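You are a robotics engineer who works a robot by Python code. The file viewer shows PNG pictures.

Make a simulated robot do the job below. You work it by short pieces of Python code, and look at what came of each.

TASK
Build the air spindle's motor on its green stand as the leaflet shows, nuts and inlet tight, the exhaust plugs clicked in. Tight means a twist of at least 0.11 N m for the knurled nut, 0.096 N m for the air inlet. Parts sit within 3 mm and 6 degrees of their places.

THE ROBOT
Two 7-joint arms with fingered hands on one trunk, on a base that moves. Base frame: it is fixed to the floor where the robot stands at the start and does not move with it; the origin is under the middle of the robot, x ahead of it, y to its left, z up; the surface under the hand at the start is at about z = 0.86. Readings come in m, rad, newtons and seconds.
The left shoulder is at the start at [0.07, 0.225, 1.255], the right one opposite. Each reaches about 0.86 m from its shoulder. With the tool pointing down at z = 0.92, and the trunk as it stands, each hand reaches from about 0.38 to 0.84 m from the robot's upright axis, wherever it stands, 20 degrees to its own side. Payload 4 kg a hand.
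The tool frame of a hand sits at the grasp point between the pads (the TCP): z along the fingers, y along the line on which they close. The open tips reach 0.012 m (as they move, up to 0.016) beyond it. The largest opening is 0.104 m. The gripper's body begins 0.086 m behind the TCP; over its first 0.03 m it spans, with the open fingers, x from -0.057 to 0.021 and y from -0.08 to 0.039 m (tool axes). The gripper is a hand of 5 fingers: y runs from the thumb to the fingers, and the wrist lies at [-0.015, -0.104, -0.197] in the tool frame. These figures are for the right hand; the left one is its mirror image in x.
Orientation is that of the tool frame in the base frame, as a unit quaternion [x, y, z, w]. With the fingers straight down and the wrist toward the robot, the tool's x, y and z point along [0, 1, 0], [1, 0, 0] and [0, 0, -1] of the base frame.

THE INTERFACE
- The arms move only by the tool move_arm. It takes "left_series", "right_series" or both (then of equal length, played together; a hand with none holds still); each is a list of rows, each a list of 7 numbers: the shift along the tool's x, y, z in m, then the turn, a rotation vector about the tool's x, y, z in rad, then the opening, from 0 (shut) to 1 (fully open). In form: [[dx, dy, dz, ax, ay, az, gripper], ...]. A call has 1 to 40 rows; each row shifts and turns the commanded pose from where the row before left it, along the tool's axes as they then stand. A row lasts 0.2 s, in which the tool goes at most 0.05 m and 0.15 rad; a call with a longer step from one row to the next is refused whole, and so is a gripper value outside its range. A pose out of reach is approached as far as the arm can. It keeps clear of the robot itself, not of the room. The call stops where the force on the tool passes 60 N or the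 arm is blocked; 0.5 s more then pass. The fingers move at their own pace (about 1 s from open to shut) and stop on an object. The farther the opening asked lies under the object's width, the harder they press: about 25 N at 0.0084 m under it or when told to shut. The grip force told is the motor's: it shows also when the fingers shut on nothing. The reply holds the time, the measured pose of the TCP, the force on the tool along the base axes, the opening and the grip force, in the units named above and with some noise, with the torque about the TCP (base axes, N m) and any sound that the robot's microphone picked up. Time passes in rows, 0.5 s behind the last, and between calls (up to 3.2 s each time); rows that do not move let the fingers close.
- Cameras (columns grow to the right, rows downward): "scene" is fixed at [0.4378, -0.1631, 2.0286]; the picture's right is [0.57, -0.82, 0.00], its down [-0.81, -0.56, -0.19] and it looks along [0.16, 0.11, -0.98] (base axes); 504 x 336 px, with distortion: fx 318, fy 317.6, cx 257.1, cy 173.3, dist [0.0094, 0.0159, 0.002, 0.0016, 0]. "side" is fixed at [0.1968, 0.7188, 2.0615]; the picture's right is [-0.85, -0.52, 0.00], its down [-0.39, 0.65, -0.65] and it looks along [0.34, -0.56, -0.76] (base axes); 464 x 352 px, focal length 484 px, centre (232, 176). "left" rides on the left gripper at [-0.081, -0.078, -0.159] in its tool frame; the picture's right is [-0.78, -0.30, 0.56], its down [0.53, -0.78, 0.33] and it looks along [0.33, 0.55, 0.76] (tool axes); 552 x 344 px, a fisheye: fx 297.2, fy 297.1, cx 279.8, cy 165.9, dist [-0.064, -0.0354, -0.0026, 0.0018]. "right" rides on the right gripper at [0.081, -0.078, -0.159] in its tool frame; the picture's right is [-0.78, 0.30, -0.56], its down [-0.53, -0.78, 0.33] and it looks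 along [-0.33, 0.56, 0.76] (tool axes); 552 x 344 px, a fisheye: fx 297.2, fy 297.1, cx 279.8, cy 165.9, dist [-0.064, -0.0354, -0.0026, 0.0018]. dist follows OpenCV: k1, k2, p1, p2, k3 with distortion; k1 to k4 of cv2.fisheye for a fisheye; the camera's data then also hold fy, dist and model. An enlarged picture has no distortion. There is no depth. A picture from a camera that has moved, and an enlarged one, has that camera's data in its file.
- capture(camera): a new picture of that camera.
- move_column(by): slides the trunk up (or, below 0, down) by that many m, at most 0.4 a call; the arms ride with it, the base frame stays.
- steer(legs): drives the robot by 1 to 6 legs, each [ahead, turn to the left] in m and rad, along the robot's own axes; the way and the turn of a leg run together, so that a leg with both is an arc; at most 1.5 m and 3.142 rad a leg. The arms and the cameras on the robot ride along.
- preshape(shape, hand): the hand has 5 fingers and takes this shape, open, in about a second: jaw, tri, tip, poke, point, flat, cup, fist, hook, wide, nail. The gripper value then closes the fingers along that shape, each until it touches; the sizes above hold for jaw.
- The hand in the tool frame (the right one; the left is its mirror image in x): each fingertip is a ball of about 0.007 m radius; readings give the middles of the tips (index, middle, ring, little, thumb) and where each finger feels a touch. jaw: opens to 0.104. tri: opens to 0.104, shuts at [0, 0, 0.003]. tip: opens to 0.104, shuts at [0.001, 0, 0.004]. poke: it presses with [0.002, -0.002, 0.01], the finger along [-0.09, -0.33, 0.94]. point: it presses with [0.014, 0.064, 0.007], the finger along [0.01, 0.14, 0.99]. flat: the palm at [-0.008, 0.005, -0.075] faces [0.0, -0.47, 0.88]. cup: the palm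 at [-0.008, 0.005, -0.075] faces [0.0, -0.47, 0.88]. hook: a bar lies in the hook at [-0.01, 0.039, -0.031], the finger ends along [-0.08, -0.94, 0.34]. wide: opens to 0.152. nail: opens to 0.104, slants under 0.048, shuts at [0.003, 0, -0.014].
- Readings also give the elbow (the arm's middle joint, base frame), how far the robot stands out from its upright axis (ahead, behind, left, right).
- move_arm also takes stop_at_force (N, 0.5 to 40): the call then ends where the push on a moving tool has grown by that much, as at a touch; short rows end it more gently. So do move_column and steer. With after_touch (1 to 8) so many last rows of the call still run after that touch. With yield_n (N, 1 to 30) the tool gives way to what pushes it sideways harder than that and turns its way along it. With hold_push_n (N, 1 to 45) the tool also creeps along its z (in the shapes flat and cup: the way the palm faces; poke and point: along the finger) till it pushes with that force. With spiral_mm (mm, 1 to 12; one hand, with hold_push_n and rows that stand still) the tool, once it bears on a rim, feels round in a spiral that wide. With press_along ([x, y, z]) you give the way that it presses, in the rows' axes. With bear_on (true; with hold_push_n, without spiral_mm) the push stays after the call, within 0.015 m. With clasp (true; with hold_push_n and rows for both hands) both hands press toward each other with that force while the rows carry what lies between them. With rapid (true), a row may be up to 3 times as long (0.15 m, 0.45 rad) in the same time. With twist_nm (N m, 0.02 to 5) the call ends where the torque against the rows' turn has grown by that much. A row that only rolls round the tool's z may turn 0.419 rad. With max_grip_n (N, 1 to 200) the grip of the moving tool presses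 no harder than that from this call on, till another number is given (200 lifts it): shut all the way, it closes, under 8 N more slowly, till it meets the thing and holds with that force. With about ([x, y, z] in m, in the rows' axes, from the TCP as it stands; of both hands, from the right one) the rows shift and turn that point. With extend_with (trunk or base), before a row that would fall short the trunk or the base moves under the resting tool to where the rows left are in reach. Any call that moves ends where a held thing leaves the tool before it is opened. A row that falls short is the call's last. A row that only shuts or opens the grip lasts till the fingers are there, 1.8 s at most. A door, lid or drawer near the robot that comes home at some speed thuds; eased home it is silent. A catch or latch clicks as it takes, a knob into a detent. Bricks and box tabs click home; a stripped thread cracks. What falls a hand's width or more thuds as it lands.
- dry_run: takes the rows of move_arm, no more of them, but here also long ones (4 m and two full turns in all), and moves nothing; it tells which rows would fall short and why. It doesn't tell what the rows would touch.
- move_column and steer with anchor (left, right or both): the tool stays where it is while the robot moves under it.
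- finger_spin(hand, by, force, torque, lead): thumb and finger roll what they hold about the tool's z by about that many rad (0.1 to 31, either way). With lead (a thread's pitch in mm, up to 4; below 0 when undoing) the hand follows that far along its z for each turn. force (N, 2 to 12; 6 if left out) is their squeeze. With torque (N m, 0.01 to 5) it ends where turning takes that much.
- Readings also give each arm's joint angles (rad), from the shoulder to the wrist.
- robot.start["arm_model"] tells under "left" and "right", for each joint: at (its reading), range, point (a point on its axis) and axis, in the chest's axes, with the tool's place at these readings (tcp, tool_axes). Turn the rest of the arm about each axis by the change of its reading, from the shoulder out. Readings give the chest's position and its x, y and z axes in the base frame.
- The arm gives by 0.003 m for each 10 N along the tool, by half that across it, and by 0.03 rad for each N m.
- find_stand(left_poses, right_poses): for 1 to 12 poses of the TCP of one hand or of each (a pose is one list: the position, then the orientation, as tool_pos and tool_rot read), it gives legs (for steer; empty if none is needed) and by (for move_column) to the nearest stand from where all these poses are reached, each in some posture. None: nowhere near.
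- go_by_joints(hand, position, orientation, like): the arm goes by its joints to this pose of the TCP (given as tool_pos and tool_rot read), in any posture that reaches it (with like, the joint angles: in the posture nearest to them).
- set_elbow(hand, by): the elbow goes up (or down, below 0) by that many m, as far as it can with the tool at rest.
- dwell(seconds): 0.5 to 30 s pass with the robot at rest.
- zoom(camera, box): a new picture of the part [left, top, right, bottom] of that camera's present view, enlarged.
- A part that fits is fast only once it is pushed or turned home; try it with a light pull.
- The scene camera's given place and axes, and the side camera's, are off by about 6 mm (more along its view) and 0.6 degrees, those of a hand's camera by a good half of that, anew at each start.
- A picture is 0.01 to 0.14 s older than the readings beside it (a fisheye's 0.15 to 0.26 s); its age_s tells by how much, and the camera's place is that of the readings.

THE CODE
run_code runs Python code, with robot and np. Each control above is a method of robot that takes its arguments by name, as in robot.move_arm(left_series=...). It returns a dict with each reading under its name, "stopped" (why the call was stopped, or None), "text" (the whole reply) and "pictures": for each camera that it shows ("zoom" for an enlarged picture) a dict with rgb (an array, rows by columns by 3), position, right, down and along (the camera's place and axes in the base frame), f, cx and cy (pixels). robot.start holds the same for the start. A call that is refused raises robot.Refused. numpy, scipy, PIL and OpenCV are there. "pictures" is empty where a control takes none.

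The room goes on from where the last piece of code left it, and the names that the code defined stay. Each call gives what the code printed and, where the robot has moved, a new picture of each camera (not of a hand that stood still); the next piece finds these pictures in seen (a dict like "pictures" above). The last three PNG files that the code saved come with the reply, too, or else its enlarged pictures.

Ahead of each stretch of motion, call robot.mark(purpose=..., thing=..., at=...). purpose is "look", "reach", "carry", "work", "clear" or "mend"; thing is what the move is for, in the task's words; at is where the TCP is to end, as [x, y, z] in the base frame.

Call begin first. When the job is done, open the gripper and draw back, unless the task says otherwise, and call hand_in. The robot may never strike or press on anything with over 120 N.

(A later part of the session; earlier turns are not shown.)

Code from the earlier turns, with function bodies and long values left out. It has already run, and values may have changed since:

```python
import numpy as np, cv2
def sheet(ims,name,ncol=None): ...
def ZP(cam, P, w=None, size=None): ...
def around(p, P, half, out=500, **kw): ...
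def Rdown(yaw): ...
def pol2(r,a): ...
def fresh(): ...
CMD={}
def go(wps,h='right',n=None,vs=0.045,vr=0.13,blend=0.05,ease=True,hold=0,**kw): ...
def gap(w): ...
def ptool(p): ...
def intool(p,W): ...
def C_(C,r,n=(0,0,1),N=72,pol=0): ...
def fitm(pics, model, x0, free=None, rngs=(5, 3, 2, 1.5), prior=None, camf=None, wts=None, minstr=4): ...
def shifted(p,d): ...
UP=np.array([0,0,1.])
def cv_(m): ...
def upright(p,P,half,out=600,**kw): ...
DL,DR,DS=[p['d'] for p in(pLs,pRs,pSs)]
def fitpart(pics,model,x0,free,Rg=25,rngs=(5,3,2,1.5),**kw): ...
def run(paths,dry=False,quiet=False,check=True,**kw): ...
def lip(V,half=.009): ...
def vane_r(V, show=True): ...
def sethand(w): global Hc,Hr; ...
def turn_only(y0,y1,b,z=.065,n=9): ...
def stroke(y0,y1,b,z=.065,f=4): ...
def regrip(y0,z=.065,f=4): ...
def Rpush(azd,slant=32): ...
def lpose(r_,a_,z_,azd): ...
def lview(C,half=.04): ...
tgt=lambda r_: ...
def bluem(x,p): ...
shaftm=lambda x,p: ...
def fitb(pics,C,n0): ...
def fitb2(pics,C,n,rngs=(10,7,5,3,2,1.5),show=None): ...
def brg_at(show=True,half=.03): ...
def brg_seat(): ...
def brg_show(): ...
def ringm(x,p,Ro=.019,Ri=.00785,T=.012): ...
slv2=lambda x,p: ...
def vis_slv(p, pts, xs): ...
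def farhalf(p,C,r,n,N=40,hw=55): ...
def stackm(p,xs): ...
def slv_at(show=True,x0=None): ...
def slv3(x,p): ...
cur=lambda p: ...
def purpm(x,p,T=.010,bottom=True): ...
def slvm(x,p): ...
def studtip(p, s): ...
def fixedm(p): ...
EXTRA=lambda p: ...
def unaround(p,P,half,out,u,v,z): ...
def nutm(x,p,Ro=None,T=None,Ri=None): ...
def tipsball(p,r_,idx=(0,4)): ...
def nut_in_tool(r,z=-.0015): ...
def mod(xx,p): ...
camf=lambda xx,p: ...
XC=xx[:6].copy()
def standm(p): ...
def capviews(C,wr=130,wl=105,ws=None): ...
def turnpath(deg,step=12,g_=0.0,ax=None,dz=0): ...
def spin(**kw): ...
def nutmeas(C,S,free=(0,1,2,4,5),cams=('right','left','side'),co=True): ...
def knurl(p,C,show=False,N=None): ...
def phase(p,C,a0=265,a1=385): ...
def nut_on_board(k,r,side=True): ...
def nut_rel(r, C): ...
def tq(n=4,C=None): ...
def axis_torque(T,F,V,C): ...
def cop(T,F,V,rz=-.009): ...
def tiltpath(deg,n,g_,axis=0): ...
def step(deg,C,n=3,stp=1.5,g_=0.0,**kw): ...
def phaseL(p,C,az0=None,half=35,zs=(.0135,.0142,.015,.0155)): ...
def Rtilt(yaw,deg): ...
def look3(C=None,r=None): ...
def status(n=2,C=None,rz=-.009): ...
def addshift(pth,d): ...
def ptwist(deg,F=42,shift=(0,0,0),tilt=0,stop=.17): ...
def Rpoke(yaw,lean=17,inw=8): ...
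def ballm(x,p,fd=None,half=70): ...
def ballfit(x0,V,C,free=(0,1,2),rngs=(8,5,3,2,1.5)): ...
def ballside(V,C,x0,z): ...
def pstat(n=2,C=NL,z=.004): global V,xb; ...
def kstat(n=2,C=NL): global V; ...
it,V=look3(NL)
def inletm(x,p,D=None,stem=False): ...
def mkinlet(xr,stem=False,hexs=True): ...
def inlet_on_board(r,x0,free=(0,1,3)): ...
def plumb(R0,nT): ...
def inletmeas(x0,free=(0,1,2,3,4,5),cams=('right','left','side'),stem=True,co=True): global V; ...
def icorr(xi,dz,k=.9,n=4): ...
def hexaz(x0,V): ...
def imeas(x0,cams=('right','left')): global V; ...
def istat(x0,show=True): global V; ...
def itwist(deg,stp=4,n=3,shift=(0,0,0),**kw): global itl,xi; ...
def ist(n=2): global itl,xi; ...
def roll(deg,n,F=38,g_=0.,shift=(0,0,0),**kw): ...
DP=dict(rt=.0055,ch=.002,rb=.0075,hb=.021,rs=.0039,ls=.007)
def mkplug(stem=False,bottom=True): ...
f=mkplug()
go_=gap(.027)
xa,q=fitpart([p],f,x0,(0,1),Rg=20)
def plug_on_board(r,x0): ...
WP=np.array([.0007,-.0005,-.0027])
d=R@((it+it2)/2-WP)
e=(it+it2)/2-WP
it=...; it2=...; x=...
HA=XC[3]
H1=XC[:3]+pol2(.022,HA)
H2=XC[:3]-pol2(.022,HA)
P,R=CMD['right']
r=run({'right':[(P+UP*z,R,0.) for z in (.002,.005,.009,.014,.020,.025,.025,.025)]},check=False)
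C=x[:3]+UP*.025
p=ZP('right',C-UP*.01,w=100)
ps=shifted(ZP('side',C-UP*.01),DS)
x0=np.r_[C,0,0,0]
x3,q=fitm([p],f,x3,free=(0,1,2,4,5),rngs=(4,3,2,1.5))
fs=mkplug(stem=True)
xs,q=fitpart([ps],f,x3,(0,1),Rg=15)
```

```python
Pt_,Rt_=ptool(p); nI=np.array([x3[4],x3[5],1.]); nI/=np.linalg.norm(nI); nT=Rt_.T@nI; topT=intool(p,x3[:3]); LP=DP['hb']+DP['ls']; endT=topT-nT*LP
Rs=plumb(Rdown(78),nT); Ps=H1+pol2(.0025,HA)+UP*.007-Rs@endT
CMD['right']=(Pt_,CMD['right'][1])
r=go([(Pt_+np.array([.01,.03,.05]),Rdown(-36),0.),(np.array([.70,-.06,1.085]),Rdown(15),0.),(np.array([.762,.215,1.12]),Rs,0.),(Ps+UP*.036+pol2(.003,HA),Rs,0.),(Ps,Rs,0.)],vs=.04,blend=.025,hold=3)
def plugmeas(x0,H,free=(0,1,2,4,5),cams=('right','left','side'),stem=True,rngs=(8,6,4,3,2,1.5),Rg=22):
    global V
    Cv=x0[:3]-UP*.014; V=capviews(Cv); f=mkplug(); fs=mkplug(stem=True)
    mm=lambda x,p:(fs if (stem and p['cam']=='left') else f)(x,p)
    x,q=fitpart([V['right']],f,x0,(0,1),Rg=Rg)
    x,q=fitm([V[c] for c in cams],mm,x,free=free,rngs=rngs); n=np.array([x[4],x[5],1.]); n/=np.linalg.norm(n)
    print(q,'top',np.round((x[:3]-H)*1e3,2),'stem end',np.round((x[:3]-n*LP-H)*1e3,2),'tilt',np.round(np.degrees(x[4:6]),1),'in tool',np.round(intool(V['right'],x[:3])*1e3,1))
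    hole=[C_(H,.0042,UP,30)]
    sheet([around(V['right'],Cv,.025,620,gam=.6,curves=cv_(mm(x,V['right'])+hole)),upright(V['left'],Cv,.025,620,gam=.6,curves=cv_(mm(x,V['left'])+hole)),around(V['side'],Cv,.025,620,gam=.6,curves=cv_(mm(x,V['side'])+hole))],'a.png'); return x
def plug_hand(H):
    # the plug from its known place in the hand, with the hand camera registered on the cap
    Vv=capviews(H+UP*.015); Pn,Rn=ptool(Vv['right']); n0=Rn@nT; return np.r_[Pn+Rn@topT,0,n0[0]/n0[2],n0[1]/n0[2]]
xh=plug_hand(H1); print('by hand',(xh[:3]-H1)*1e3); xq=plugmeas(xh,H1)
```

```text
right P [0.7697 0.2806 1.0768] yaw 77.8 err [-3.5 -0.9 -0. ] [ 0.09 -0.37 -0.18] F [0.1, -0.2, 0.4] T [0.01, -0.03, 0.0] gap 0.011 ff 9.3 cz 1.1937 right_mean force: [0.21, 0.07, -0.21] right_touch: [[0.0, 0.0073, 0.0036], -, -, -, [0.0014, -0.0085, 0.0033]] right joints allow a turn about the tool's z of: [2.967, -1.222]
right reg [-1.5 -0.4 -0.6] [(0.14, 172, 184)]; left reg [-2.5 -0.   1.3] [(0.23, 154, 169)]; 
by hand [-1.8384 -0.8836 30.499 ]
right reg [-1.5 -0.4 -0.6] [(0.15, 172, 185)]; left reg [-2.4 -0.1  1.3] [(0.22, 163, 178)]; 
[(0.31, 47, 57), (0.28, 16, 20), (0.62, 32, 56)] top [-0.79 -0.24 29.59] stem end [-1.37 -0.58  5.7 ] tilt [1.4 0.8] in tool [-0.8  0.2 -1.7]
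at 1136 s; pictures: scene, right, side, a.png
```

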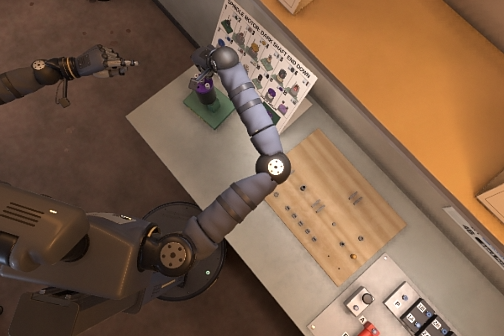

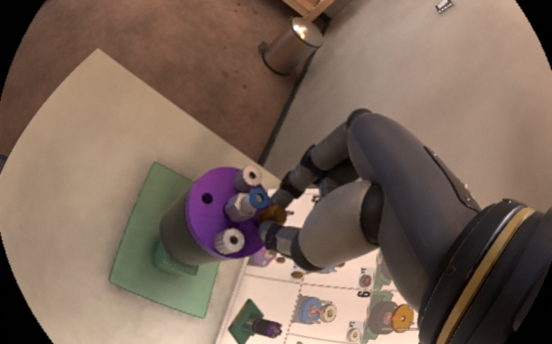

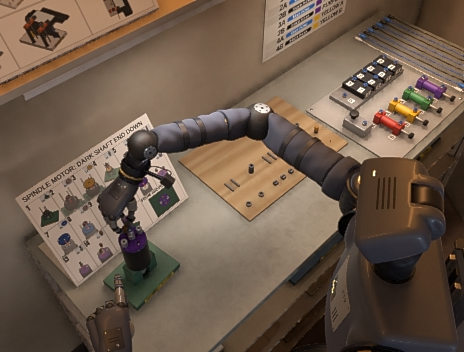

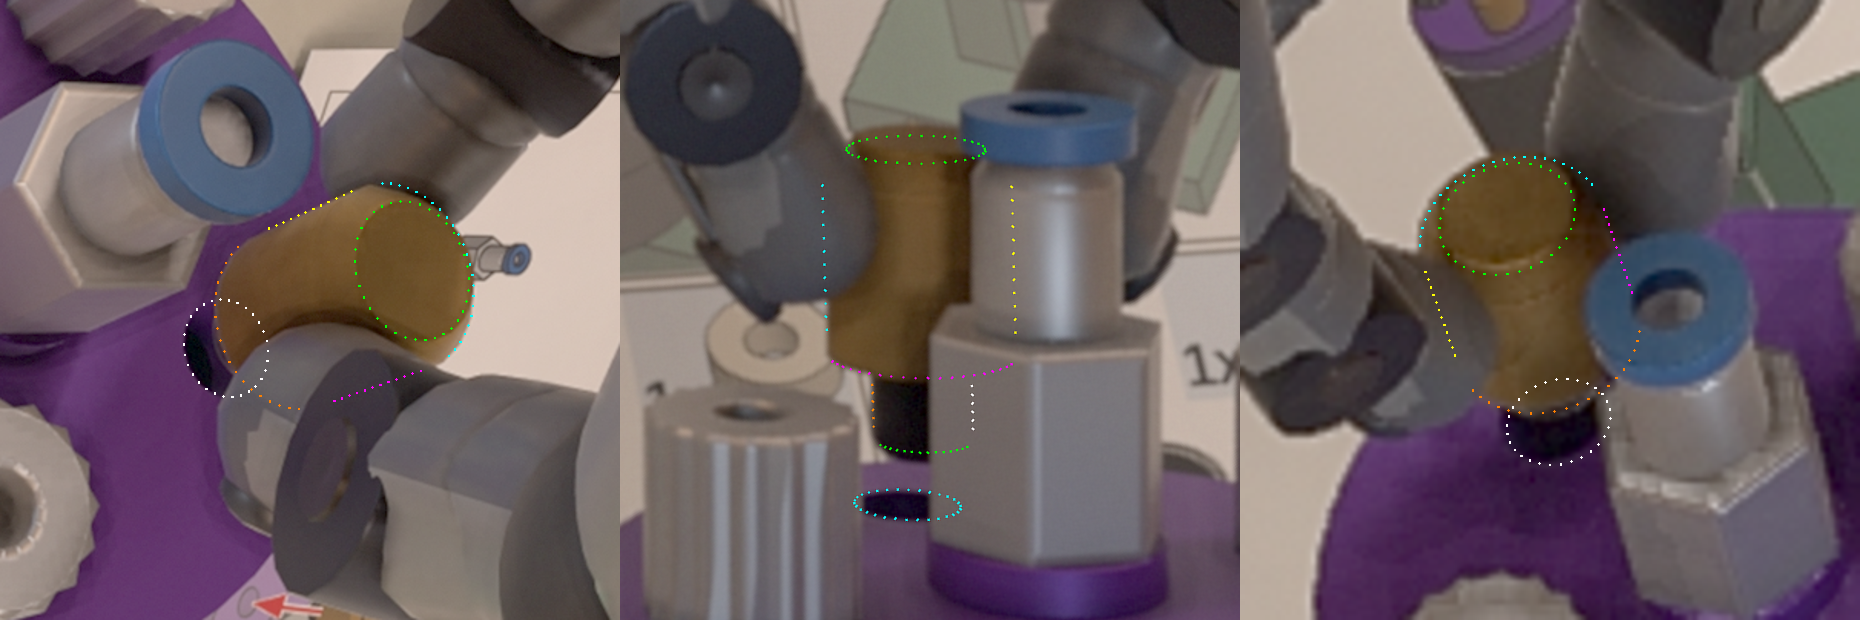

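```python
DP.update(hb=.0175,ls=.007); LP=DP['hb']+DP['ls']
def pcorr(xq,H,dz,k=.95,n=3):
    nn=np.array([xq[4],xq[5],1.]); nn/=np.linalg.norm(nn); e=xq[:3]-nn*LP-H; d=np.array([-e[0]*k,-e[1]*k,-dz])
    P,R=CMD['right']; pth=addshift([(P,R,0.)]*n,d); pth+=[pth[-1]]*3
    r=run({'right':pth},check=False); x0=xq.copy(); x0[:3]+=d; return plugmeas(x0,H,Rg=14)
xq[2]+=.0006
xq=pcorr(xq,H1,.003)
```

```text
right P [0.7715 0.283  1.0763] yaw 77.8 err [-3.   0.9  2.5] [ 0.09 -0.37 -0.18] F [-0.2, 0.0, -0.2] T [0.0, -0.02, 0.01] gap 0.011 ff 8.9 cz 1.1937 right_mean force: [-0.12, 0.22, -0.04] right_touch: [[-0.0001, 0.007, 0.0037], -, -, -, [0.0014, -0.008, 0.0026]] right joints allow a turn about the tool's z of: [2.967, -1.222]
right reg [-1.3  0.4 -1.3] [(0.18, 181, 191)]; left reg [-2.6  0.4  1.3] [(0.22, 153, 165)]; 
[(0.25, 51, 53), (0.32, 31, 42), (0.62, 34, 60)] top [ 1.63  0.75 28.74] stem end [1.9  1.13 4.24] tilt [-0.6 -0.9] in tool [-0.5 -0.2 -2.7]
at 1137 s; pictures: scene, side, a.png
```

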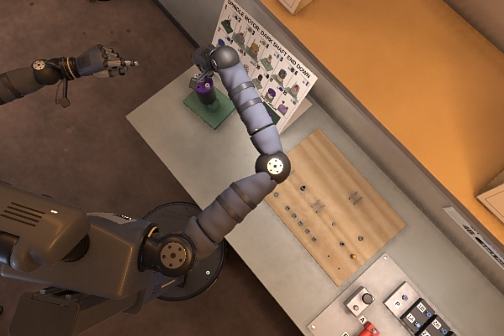

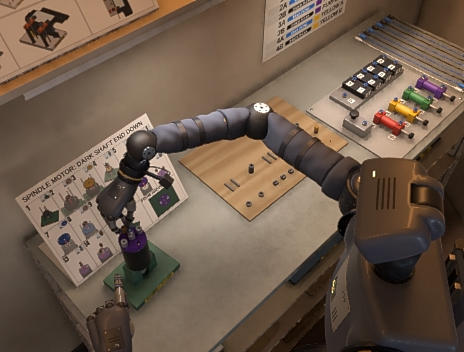

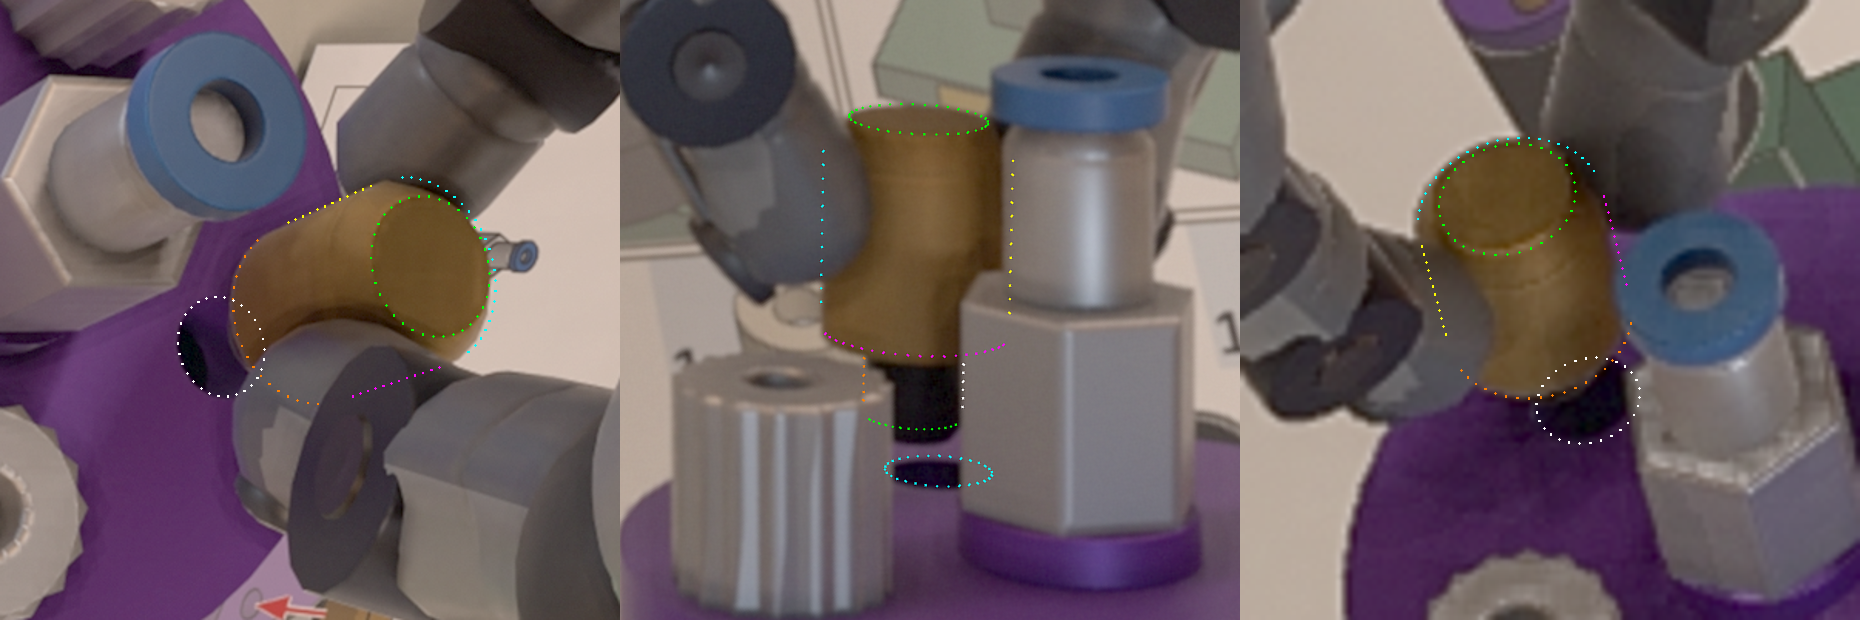

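```python
DP.update(hb=.0181,ls=.0066); LP=DP['hb']+DP['ls']
xq[4:6]=0
xq=pcorr(xq,H1,.0015,k=.8)
```

```text
right P [0.772  0.2803 1.0732] yaw 77.8 err [-1.2 -1.2  0.9] [ 0.09 -0.37 -0.18] F [0.3, 0.6, -0.2] T [-0.01, -0.01, -0.03] gap 0.0108 ff 8.7 cz 1.1937 right_mean force: [0.36, 0.53, -0.35] right_touch: [[0.0003, 0.0073, 0.0036], -, -, -, [0.0012, -0.0071, 0.0036]] right joints allow a turn about the tool's z of: [2.967, -1.222]
right reg [-1.3 -0.1 -0.5] [(0.17, 169, 180)]; left reg [-2.3  0.   1.1] [(0.22, 148, 162)]; 
[(0.45, 43, 58), (0.2, 35, 44), (0.61, 39, 64)] top [ 0.23 -0.43 26.73] stem end [ 0.17 -0.42  2.03] tilt [ 0.1 -0. ] in tool [-0.4  0.  -2.5]
at 1138 s; pictures: scene, side, a.png
```

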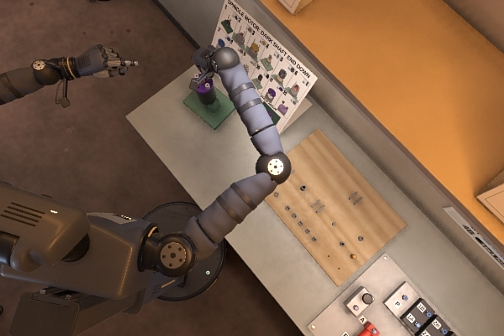

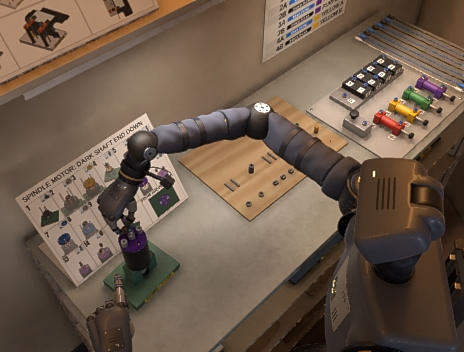

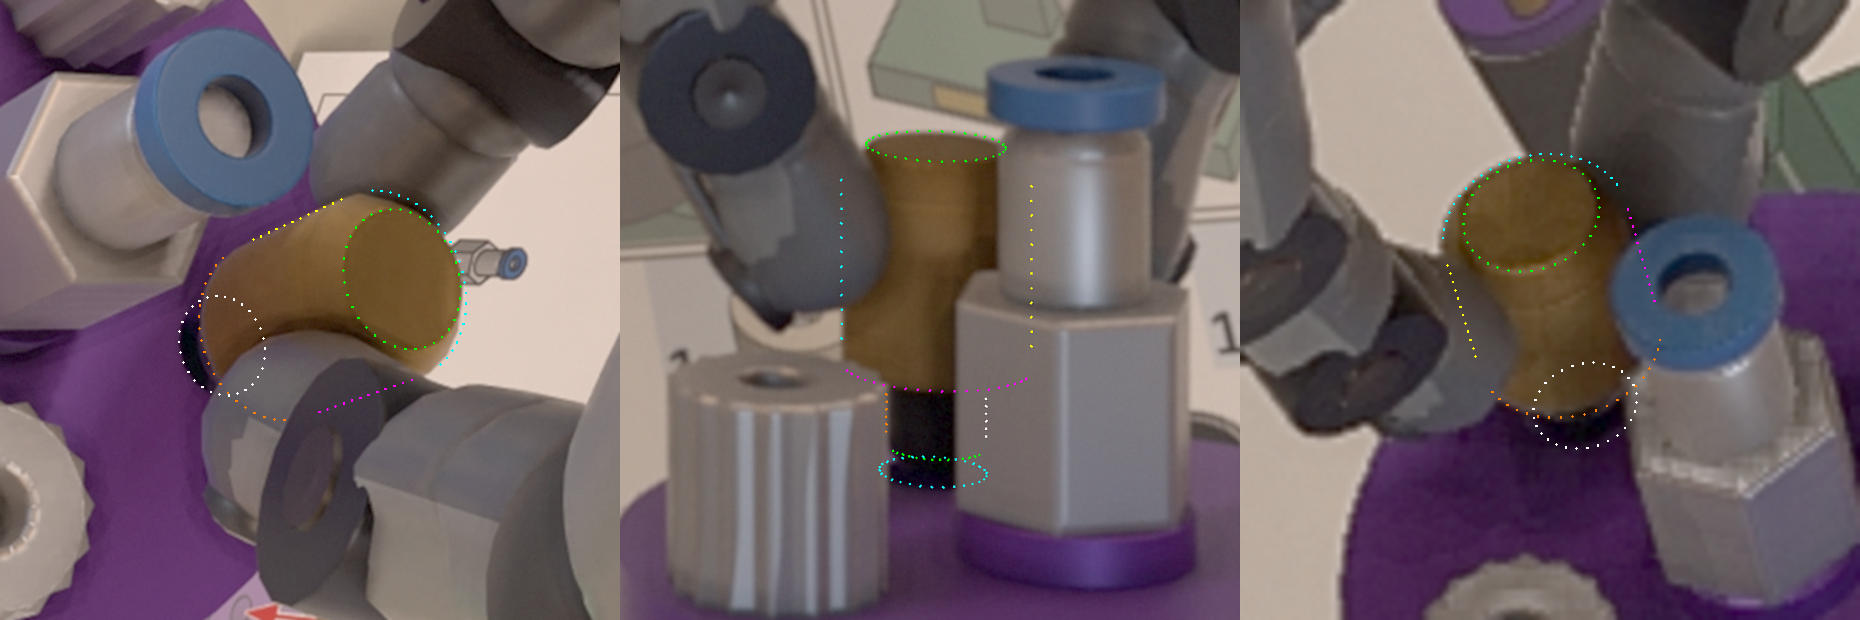

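```python
P,R=CMD['right']; d=np.array([-.0001,.0003,0])
pth=[(P+d-UP*.0008*(i+1),R,0.) for i in range(14)]
r=run({'right':pth},stop_at_force=3,check=False); print([l for l in r['text'].split('\n') if 'sound' in l.lower() or 'click' in l.lower()])
x0=xq.copy(); x0[:3]+=CMD['right'][0]-P; xq=plugmeas(x0,H1,stem=False,Rg=14)
```

```text
right P [0.7711 0.2809 1.0652] yaw 77.9 err [0. 0. 0.] [-0.03 -0.36 -0.06] F [-0.8, -0.3, -0.1] T [-0.03, -0.02, -0.01] gap 0.0102 ff 9.1 cz 1.1937 right_touch: [[0.0001, 0.0067, 0.0037], -, -, -, [0.0008, -0.0073, 0.0029]] right joints allow a turn about the tool's z of: [2.967, -1.222] heard: snap stopped in row 14 (right hand): the force on the tool changed by as much as was asked; the commanded pose now lies on the row's line, as far along as the tool got
[]
right reg [-2.7 -0.2 -0.9] [(0.2, 159, 170)]; left reg [-2.4  0.3  1. ] [(0.18, 140, 154)]; 
[(0.21, 37, 42), (0.43, 16, 19), (0.61, 21, 37)] top [-0.96 -0.59 19.48] stem end [-1.82 -1.11 -5.19] tilt [2.  1.2] in tool [ 0.5 -1.1 -3.9]
at 1142 s; pictures: scene, right, side, a.png
```

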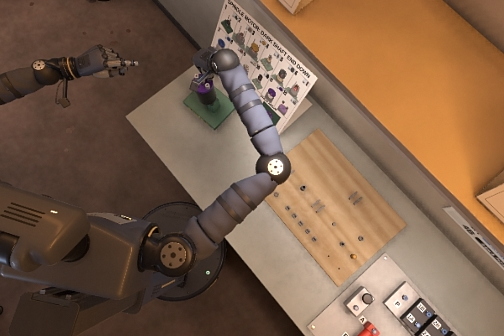

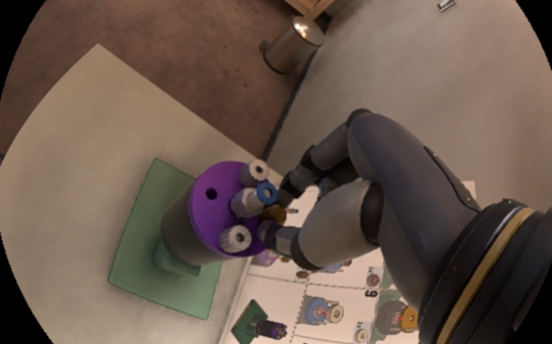

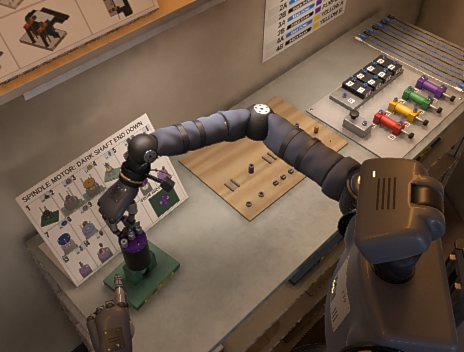

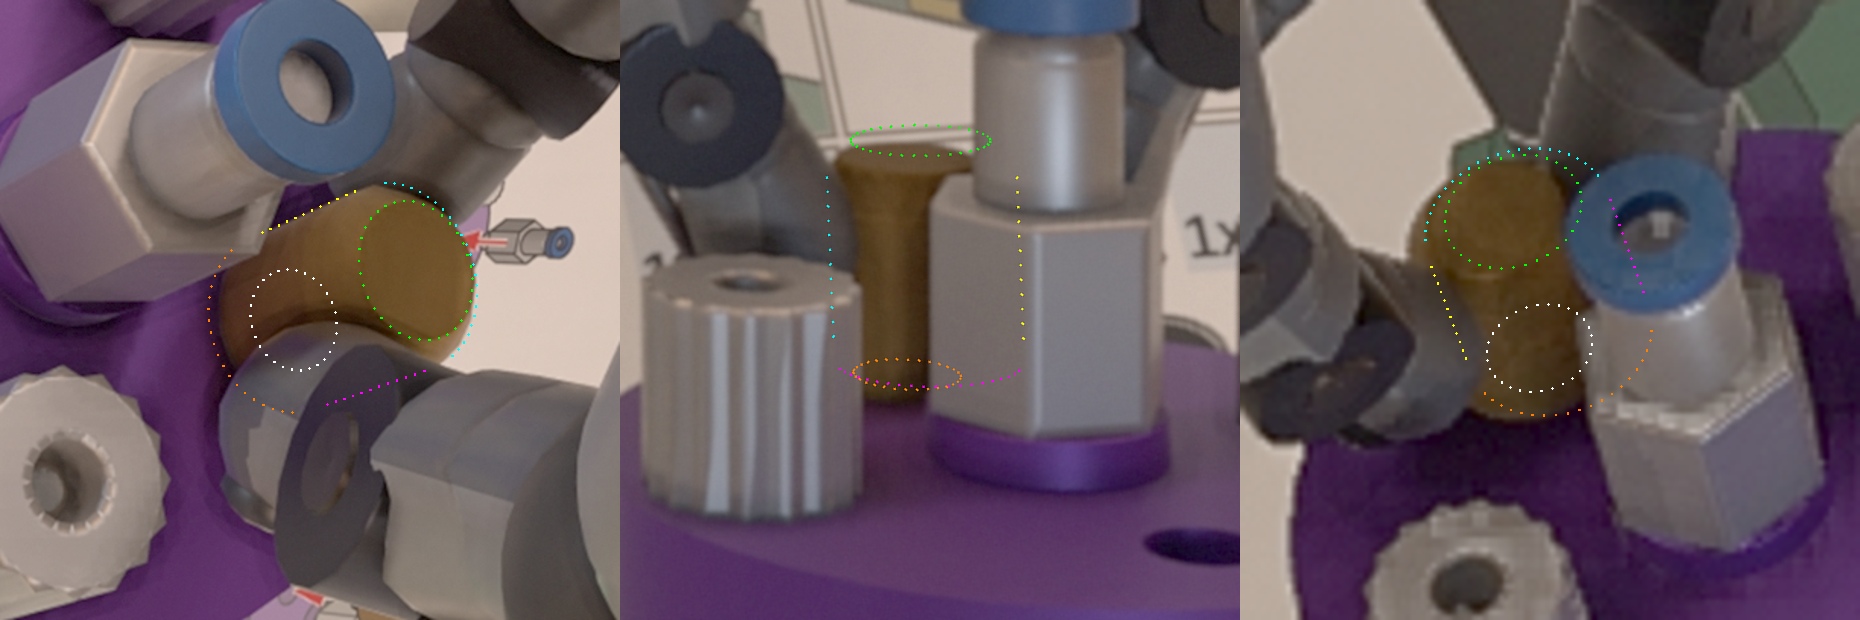

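```python
robot.mark(purpose='work',thing='exhaust plug',at=[float(v) for v in CMD['right'][0]+UP*.002])
P,R=CMD['right']
r=run({'right':[(P+UP*.0006*(i+1),R,0.) for i in range(6)]},stop_at_force=2.5,check=False)
T1,F1=tq(2)
def seated(H,V):
    x0=np.r_[H+UP*.0181,0,0,0]; f=mkplug(); x,q=fitm([V['right'],V['left'],V['side']],f,x0,free=(0,1,2),rngs=(4,3,2,1.5)); print(q,'top',np.round((x[:3]-H)*1e3,2),'in tool',np.round(intool(V['right'],x[:3])*1e3,1))
    Cv=H+UP*.01
    sheet([around(V['right'],Cv,.025,620,gam=.6,curves=cv_(f(x0,V['right']))),upright(V['left'],Cv,.025,620,gam=.6,curves=cv_(f(x0,V['left']))),around(V['side'],Cv,.025,620,gam=.6,curves=cv_(f(x0,V['side'])))],'a.png')
V=capviews(H1+UP*.008); seated(H1,V)
```

```text
right P [0.7712 0.281  1.0654] yaw 77.9 err [0. 0. 0.] [ 0.07 -0.48 -0.06] F [-0.5, -0.5, -0.8] T [0.02, -0.05, -0.01] gap 0.0104 ff 9.4 cz 1.1937 right_touch: [[0.0002, 0.0073, 0.0036], -, -, -, [0.0006, -0.008, 0.0037]] right joints allow a turn about the tool's z of: [2.967, -1.222] stopped in row 4 (right hand): the force on the tool changed by as much as was asked; the commanded pose now lies on the row's line, as far along as the tool got
Tz [ 0.   -0.01] mean [-0.01   0.01  -0.005] F [-0.3  0.2 -1. ] tips [0.0001, 0.0108, 0.0036] [0.0008, -0.0129, 0.0033] ff 9.0 [[-0.0001, 0.0076, 0.0039], None, None, None, [0.0012, -0.0076, 0.0032]]
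right reg [-2.6 -0.3 -0.8] [(0.2, 154, 168)]; left reg [-2.5  0.2  1.1] [(0.19, 142, 154)]; 
[(0.29, 33, 44), (0.42, 27, 29), (0.38, 39, 50)] top [ 0.23  0.2  17.93] in tool [-0.4 -0.1 -2.1]
at 1144 s; pictures: scene, side, a.png
```

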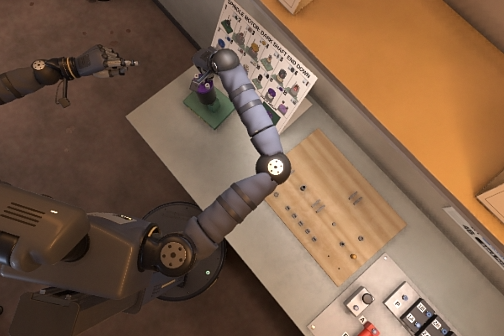

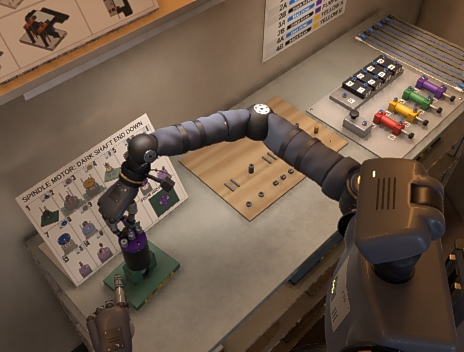

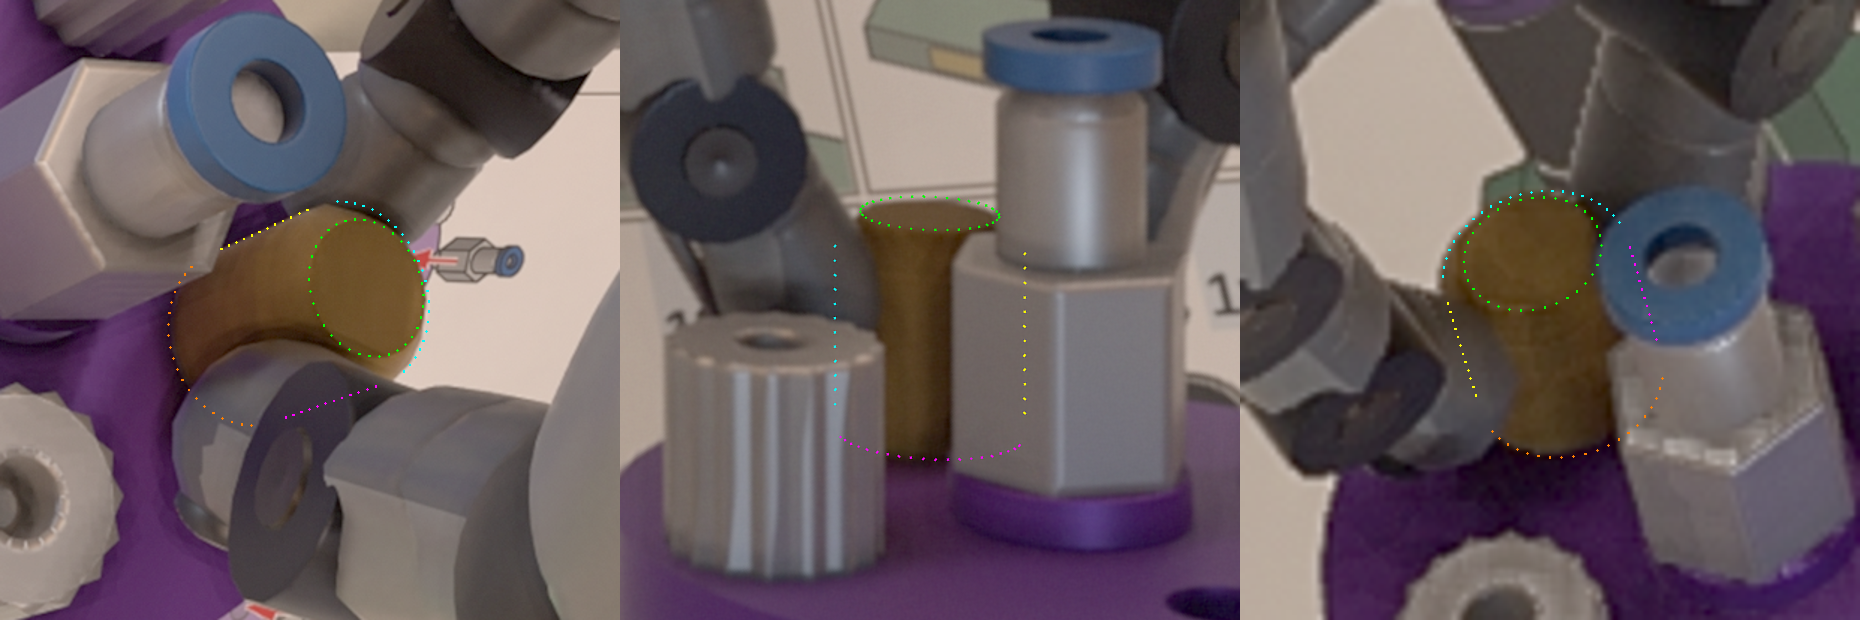

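```python
robot.mark(purpose='clear',thing='exhaust plug',at=[float(v) for v in H1+UP*.065])
P,R=CMD['right']; g1=gap(.022); o=pol2(1,HA)
r=run({'right':[(P,R,g1),(P,R,g1),(P+UP*.002,R,g1),(P+UP*.008+o*.0005,R,g1),(P+UP*.018+o*.001,R,g1),(P+UP*.032+o*.002,R,g1),(P+UP*.046+o*.002,R,g1)]},check=False)
V=capviews(H1+UP*.008); seated(H1,V)
Pn,Rn=ptool(V['right']); print(Pn-H1)
```

```text
right P [0.7731 0.2829 1.1113] yaw 77.9 err [-0.1  2.1 -0.1] [ 0.07 -0.48 -0.06] F [-0.5, 0.0, -0.1] T [-0.03, 0.03, -0.01] gap 0.0208 ff 0.0 cz 1.1937 right joints allow a turn about the tool's z of: [2.793, -1.047]
right reg [-0.8  1.1  0.4] [(0.16, 176, 190)]; left reg [-2.8  0.5  1.3] [(0.22, 150, 166)]; 
[(0.5, 33, 59), (0.49, 29, 40), (0.35, 54, 66)] top [ 0.18  0.21 17.91] in tool [ 1.3 -2.8 44.2]
[0.002  0.0018 0.0621]
at 1147 s; pictures: scene, right, side, a.png
```

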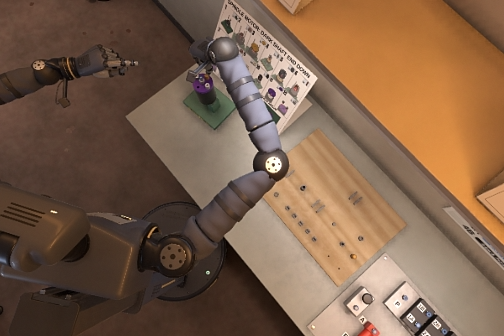

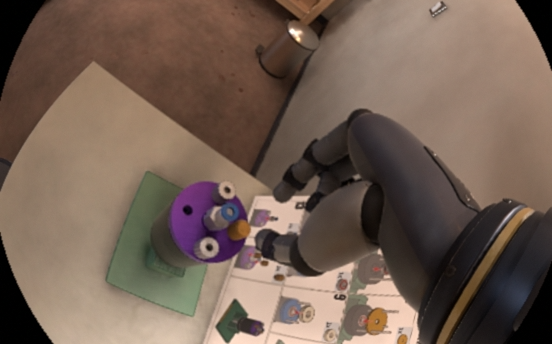

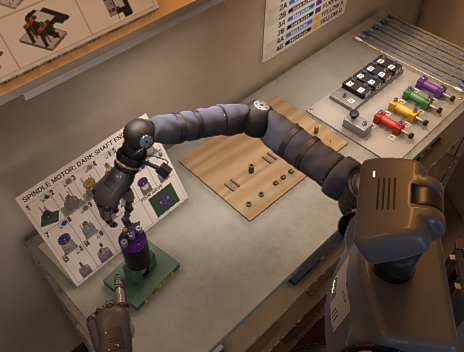

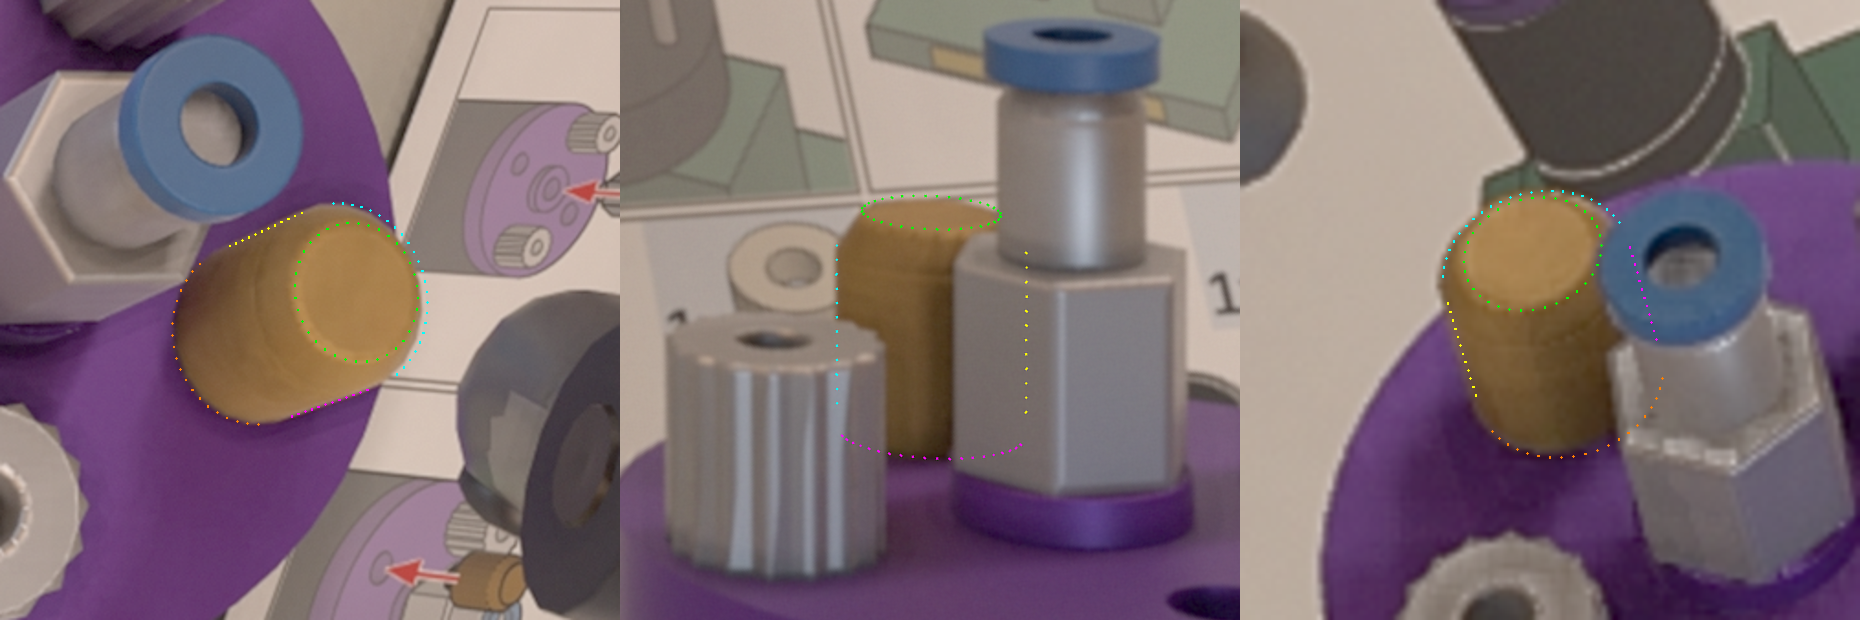

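```python
DPs=dict(DP,ch=.003); DPb=dict(DP,ch=.002,hb=.0169); DP.update(DPb)
CMD['right']=(Pn,Rn); xp=np.r_[0.580,-0.4745,0.8965,0,0,0]
Rk=Rdown(-40); Pk=xp[:3]-Rk@np.array([WP[0],WP[1],.018]); go_=gap(.027)
robot.mark(purpose='reach',thing='exhaust plug',at=[float(v) for v in xp[:3]-Rk@WP])
r=go([(Pn+np.array([-.008,-.06,.008]),Rdown(65),go_),(np.array([.70,.0,1.085]),Rdown(10),go_),(Pk+np.array([.015,.06,.06]),Rdown(-36),go_),(Pk,Rk,go_)],hold=3)
x,it,it2,p=plug_on_board(r,xp)
```

```text
right P [ 0.5807 -0.4768  0.9167] yaw -39.8 err [ 0.8 -1.4  2.2] [0.16 0.2  0.16] F [1.0, -1.3, 0.7] T [-0.01, -0.01, 0.02] gap 0.0252 ff 0.1 cz 1.1938 right_mean force: [0.07, -0.2, -0.22] right joints allow a turn about the tool's z of: [2.967, -1.92]
[(0.28, 80, 92)] [ 0.5801 -0.4741  0.8965] in tool [ 0.43 -2.83 19.67] free z [(0.22, 85, 93)] [ 0.79 -3.21 18.83]
at 1152 s; pictures: scene, right, side, a.png
```

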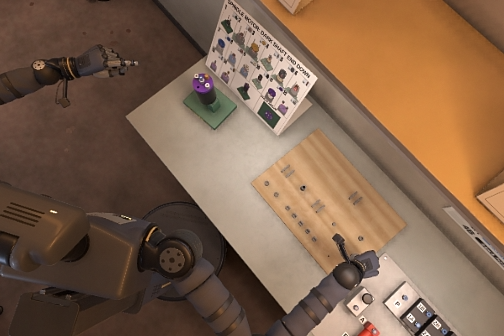

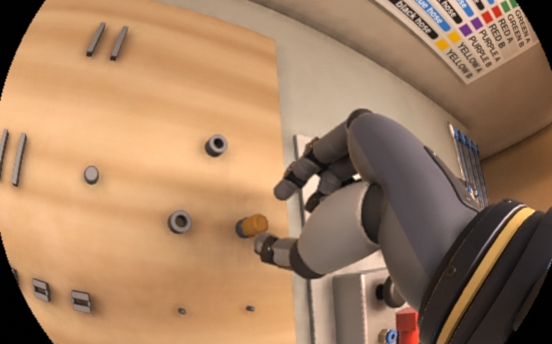

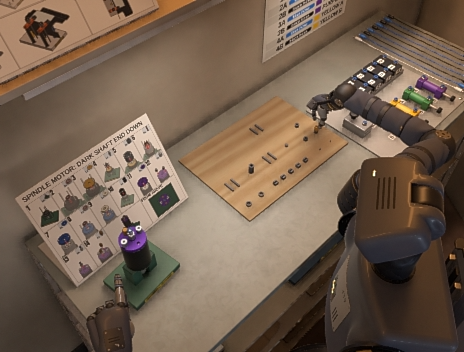

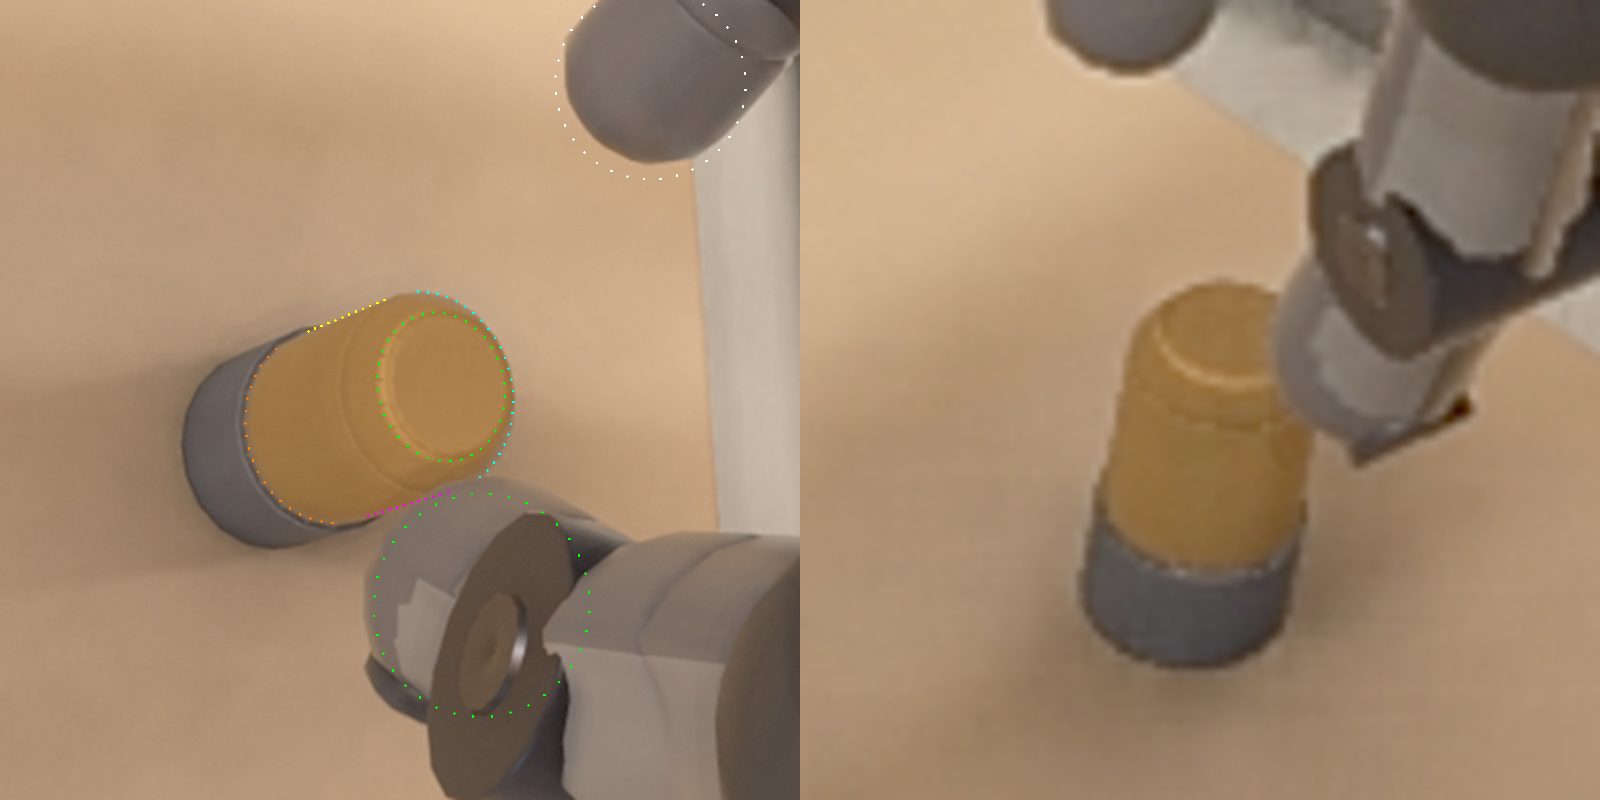

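```python
P,R=CMD['right']; d=R@((it+it2)/2-WP)
r=go([(P+np.array([d[0],d[1],-.005]),R,go_),(P+d,R,go_)],vs=.006,blend=.004,hold=3)
x,it,it2,p=plug_on_board(r,x)
e=(it+it2)/2-WP; print(e*1e3)
if abs(e[0])<.0008 and abs(e[1])<.0013 and abs(e[2])<.0015:
    P,R=CMD['right']; r=run({'right':[(P,R,0.)]*4},max_grip_n=9,check=False)
    x,it,it2,p=plug_on_board(r,x); print(r['right_fingertips'][0],r['right_fingertips'][4])
```

```text
right P [ 0.578  -0.4752  0.8944] yaw -39.8 err [ 0.1 -1.4  1.9] [0.16 0.2  0.16] F [-0.1, -0.1, -0.3] T [0.02, 0.0, 0.0] gap 0.0252 ff 0.0 cz 1.1938 right_mean force: [0.23, 0.09, -0.32] right joints allow a turn about the tool's z of: [2.967, -1.92]
[(0.25, 75, 84)] [ 0.5784 -0.4735  0.8965] in tool [ 1.21 -1.05 -2.47] free z [(0.2, 75, 87)] [ 1.41 -1.26 -2.92]
[ 0.6093 -0.6524  0.0064]
right P [ 0.5781 -0.4753  0.8943] yaw -39.8 err [ 0.2 -1.5  1.8] [0.16 0.2  0.16] F [0.5, -0.4, 0.4] T [-0.05, -0.02, 0.0] gap 0.0084 ff 8.9 cz 1.1938 right_mean force: [0.16, -0.3, 0.13] right_touch: [[0.0, 0.0062, 0.0044], -, -, -, [0.001, -0.009, 0.0031]] right joints allow a turn about the tool's z of: [2.967, -1.92]
[(0.29, 57, 65)] [ 0.578  -0.4734  0.8965] in tool [ 1.01 -1.55 -2.57] free z [(0.3, 58, 64)] [ 1.1  -1.64 -2.74]
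[0.0006, 0.0094, 0.0039] [0.0004, -0.0137, 0.0029]
at 1156 s; pictures: scene, right, side, a.png
```

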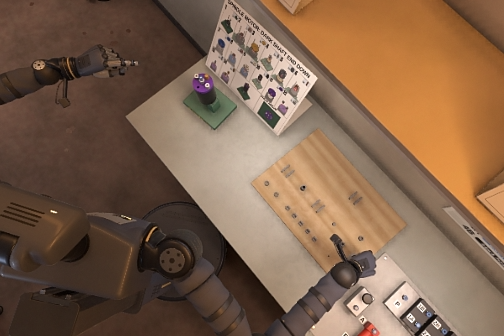

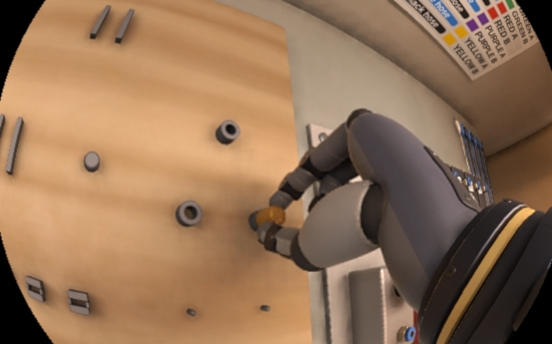

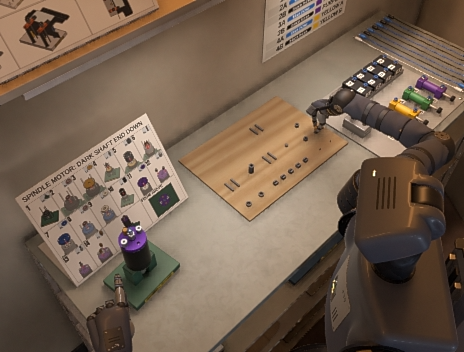

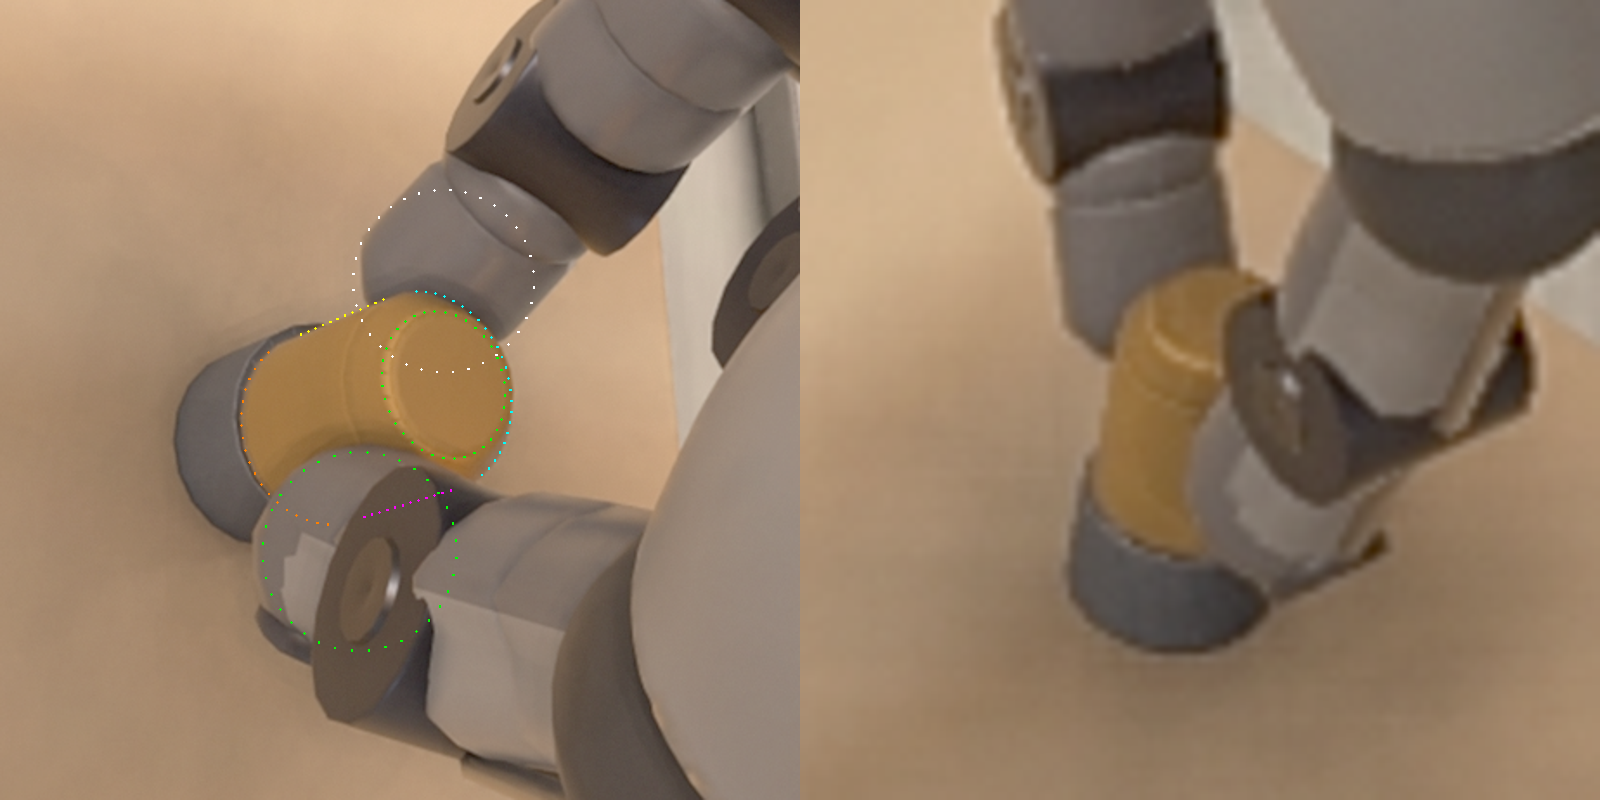

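```python
robot.mark(purpose='carry',thing='exhaust plug',at=[float(v) for v in H2+UP*.015])
P,R=CMD['right']
r=run({'right':[(P+UP*z,R,0.) for z in (.002,.005,.009,.014,.020,.025,.025,.025)]},check=False)
fresh(); C=x[:3]+UP*.025; f=mkplug()
p=ZP('right',C-UP*.01,w=100); ps=shifted(ZP('side',C-UP*.01),DS)
x0=np.r_[C,0,0,0]; x3,q=fitpart([p],f,x0,(0,1),Rg=18); x3,q=fitm([p],f,x3,free=(0,1,2,4,5),rngs=(4,3,2,1.5)); print(q,intool(p,x3[:3])*1e3,np.degrees(x3[3:]))
fs=mkplug(stem=True); xs,q=fitpart([ps],f,x3,(0,1),Rg=15)
sheet([around(p,C-UP*.012,.03,800,gam=.6,curves=cv_(f(x3,p))),around(ps,C-UP*.012,.03,800,gam=.6,curves=cv_(fs(xs,ps)))],'a.png'); print(r['right_fingertips'][0],r['right_fingertips'][4])
```

```text
right P [ 0.578  -0.4752  0.9185] yaw -39.8 err [ 0.1 -1.4  1. ] [0.16 0.2  0.16] F [-0.6, 0.3, 0.5] T [0.01, 0.0, 0.0] gap 0.0084 ff 9.0 cz 1.1938 right_mean force: [-0.37, -0.36, -0.19] right_touch: [[0.0, 0.0057, 0.0044], -, -, -, [0.0008, -0.0099, 0.0036]] right joints allow a turn about the tool's z of: [2.967, -2.094]
[(0.22, 61, 71)] [ 0.8426 -1.5097 -2.3705] [ 0.     -0.1862 -0.573 ]
[0.0006, 0.0094, 0.0039] [0.0004, -0.0137, 0.0029]
at 1158 s; pictures: scene, right, side, a.png
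```

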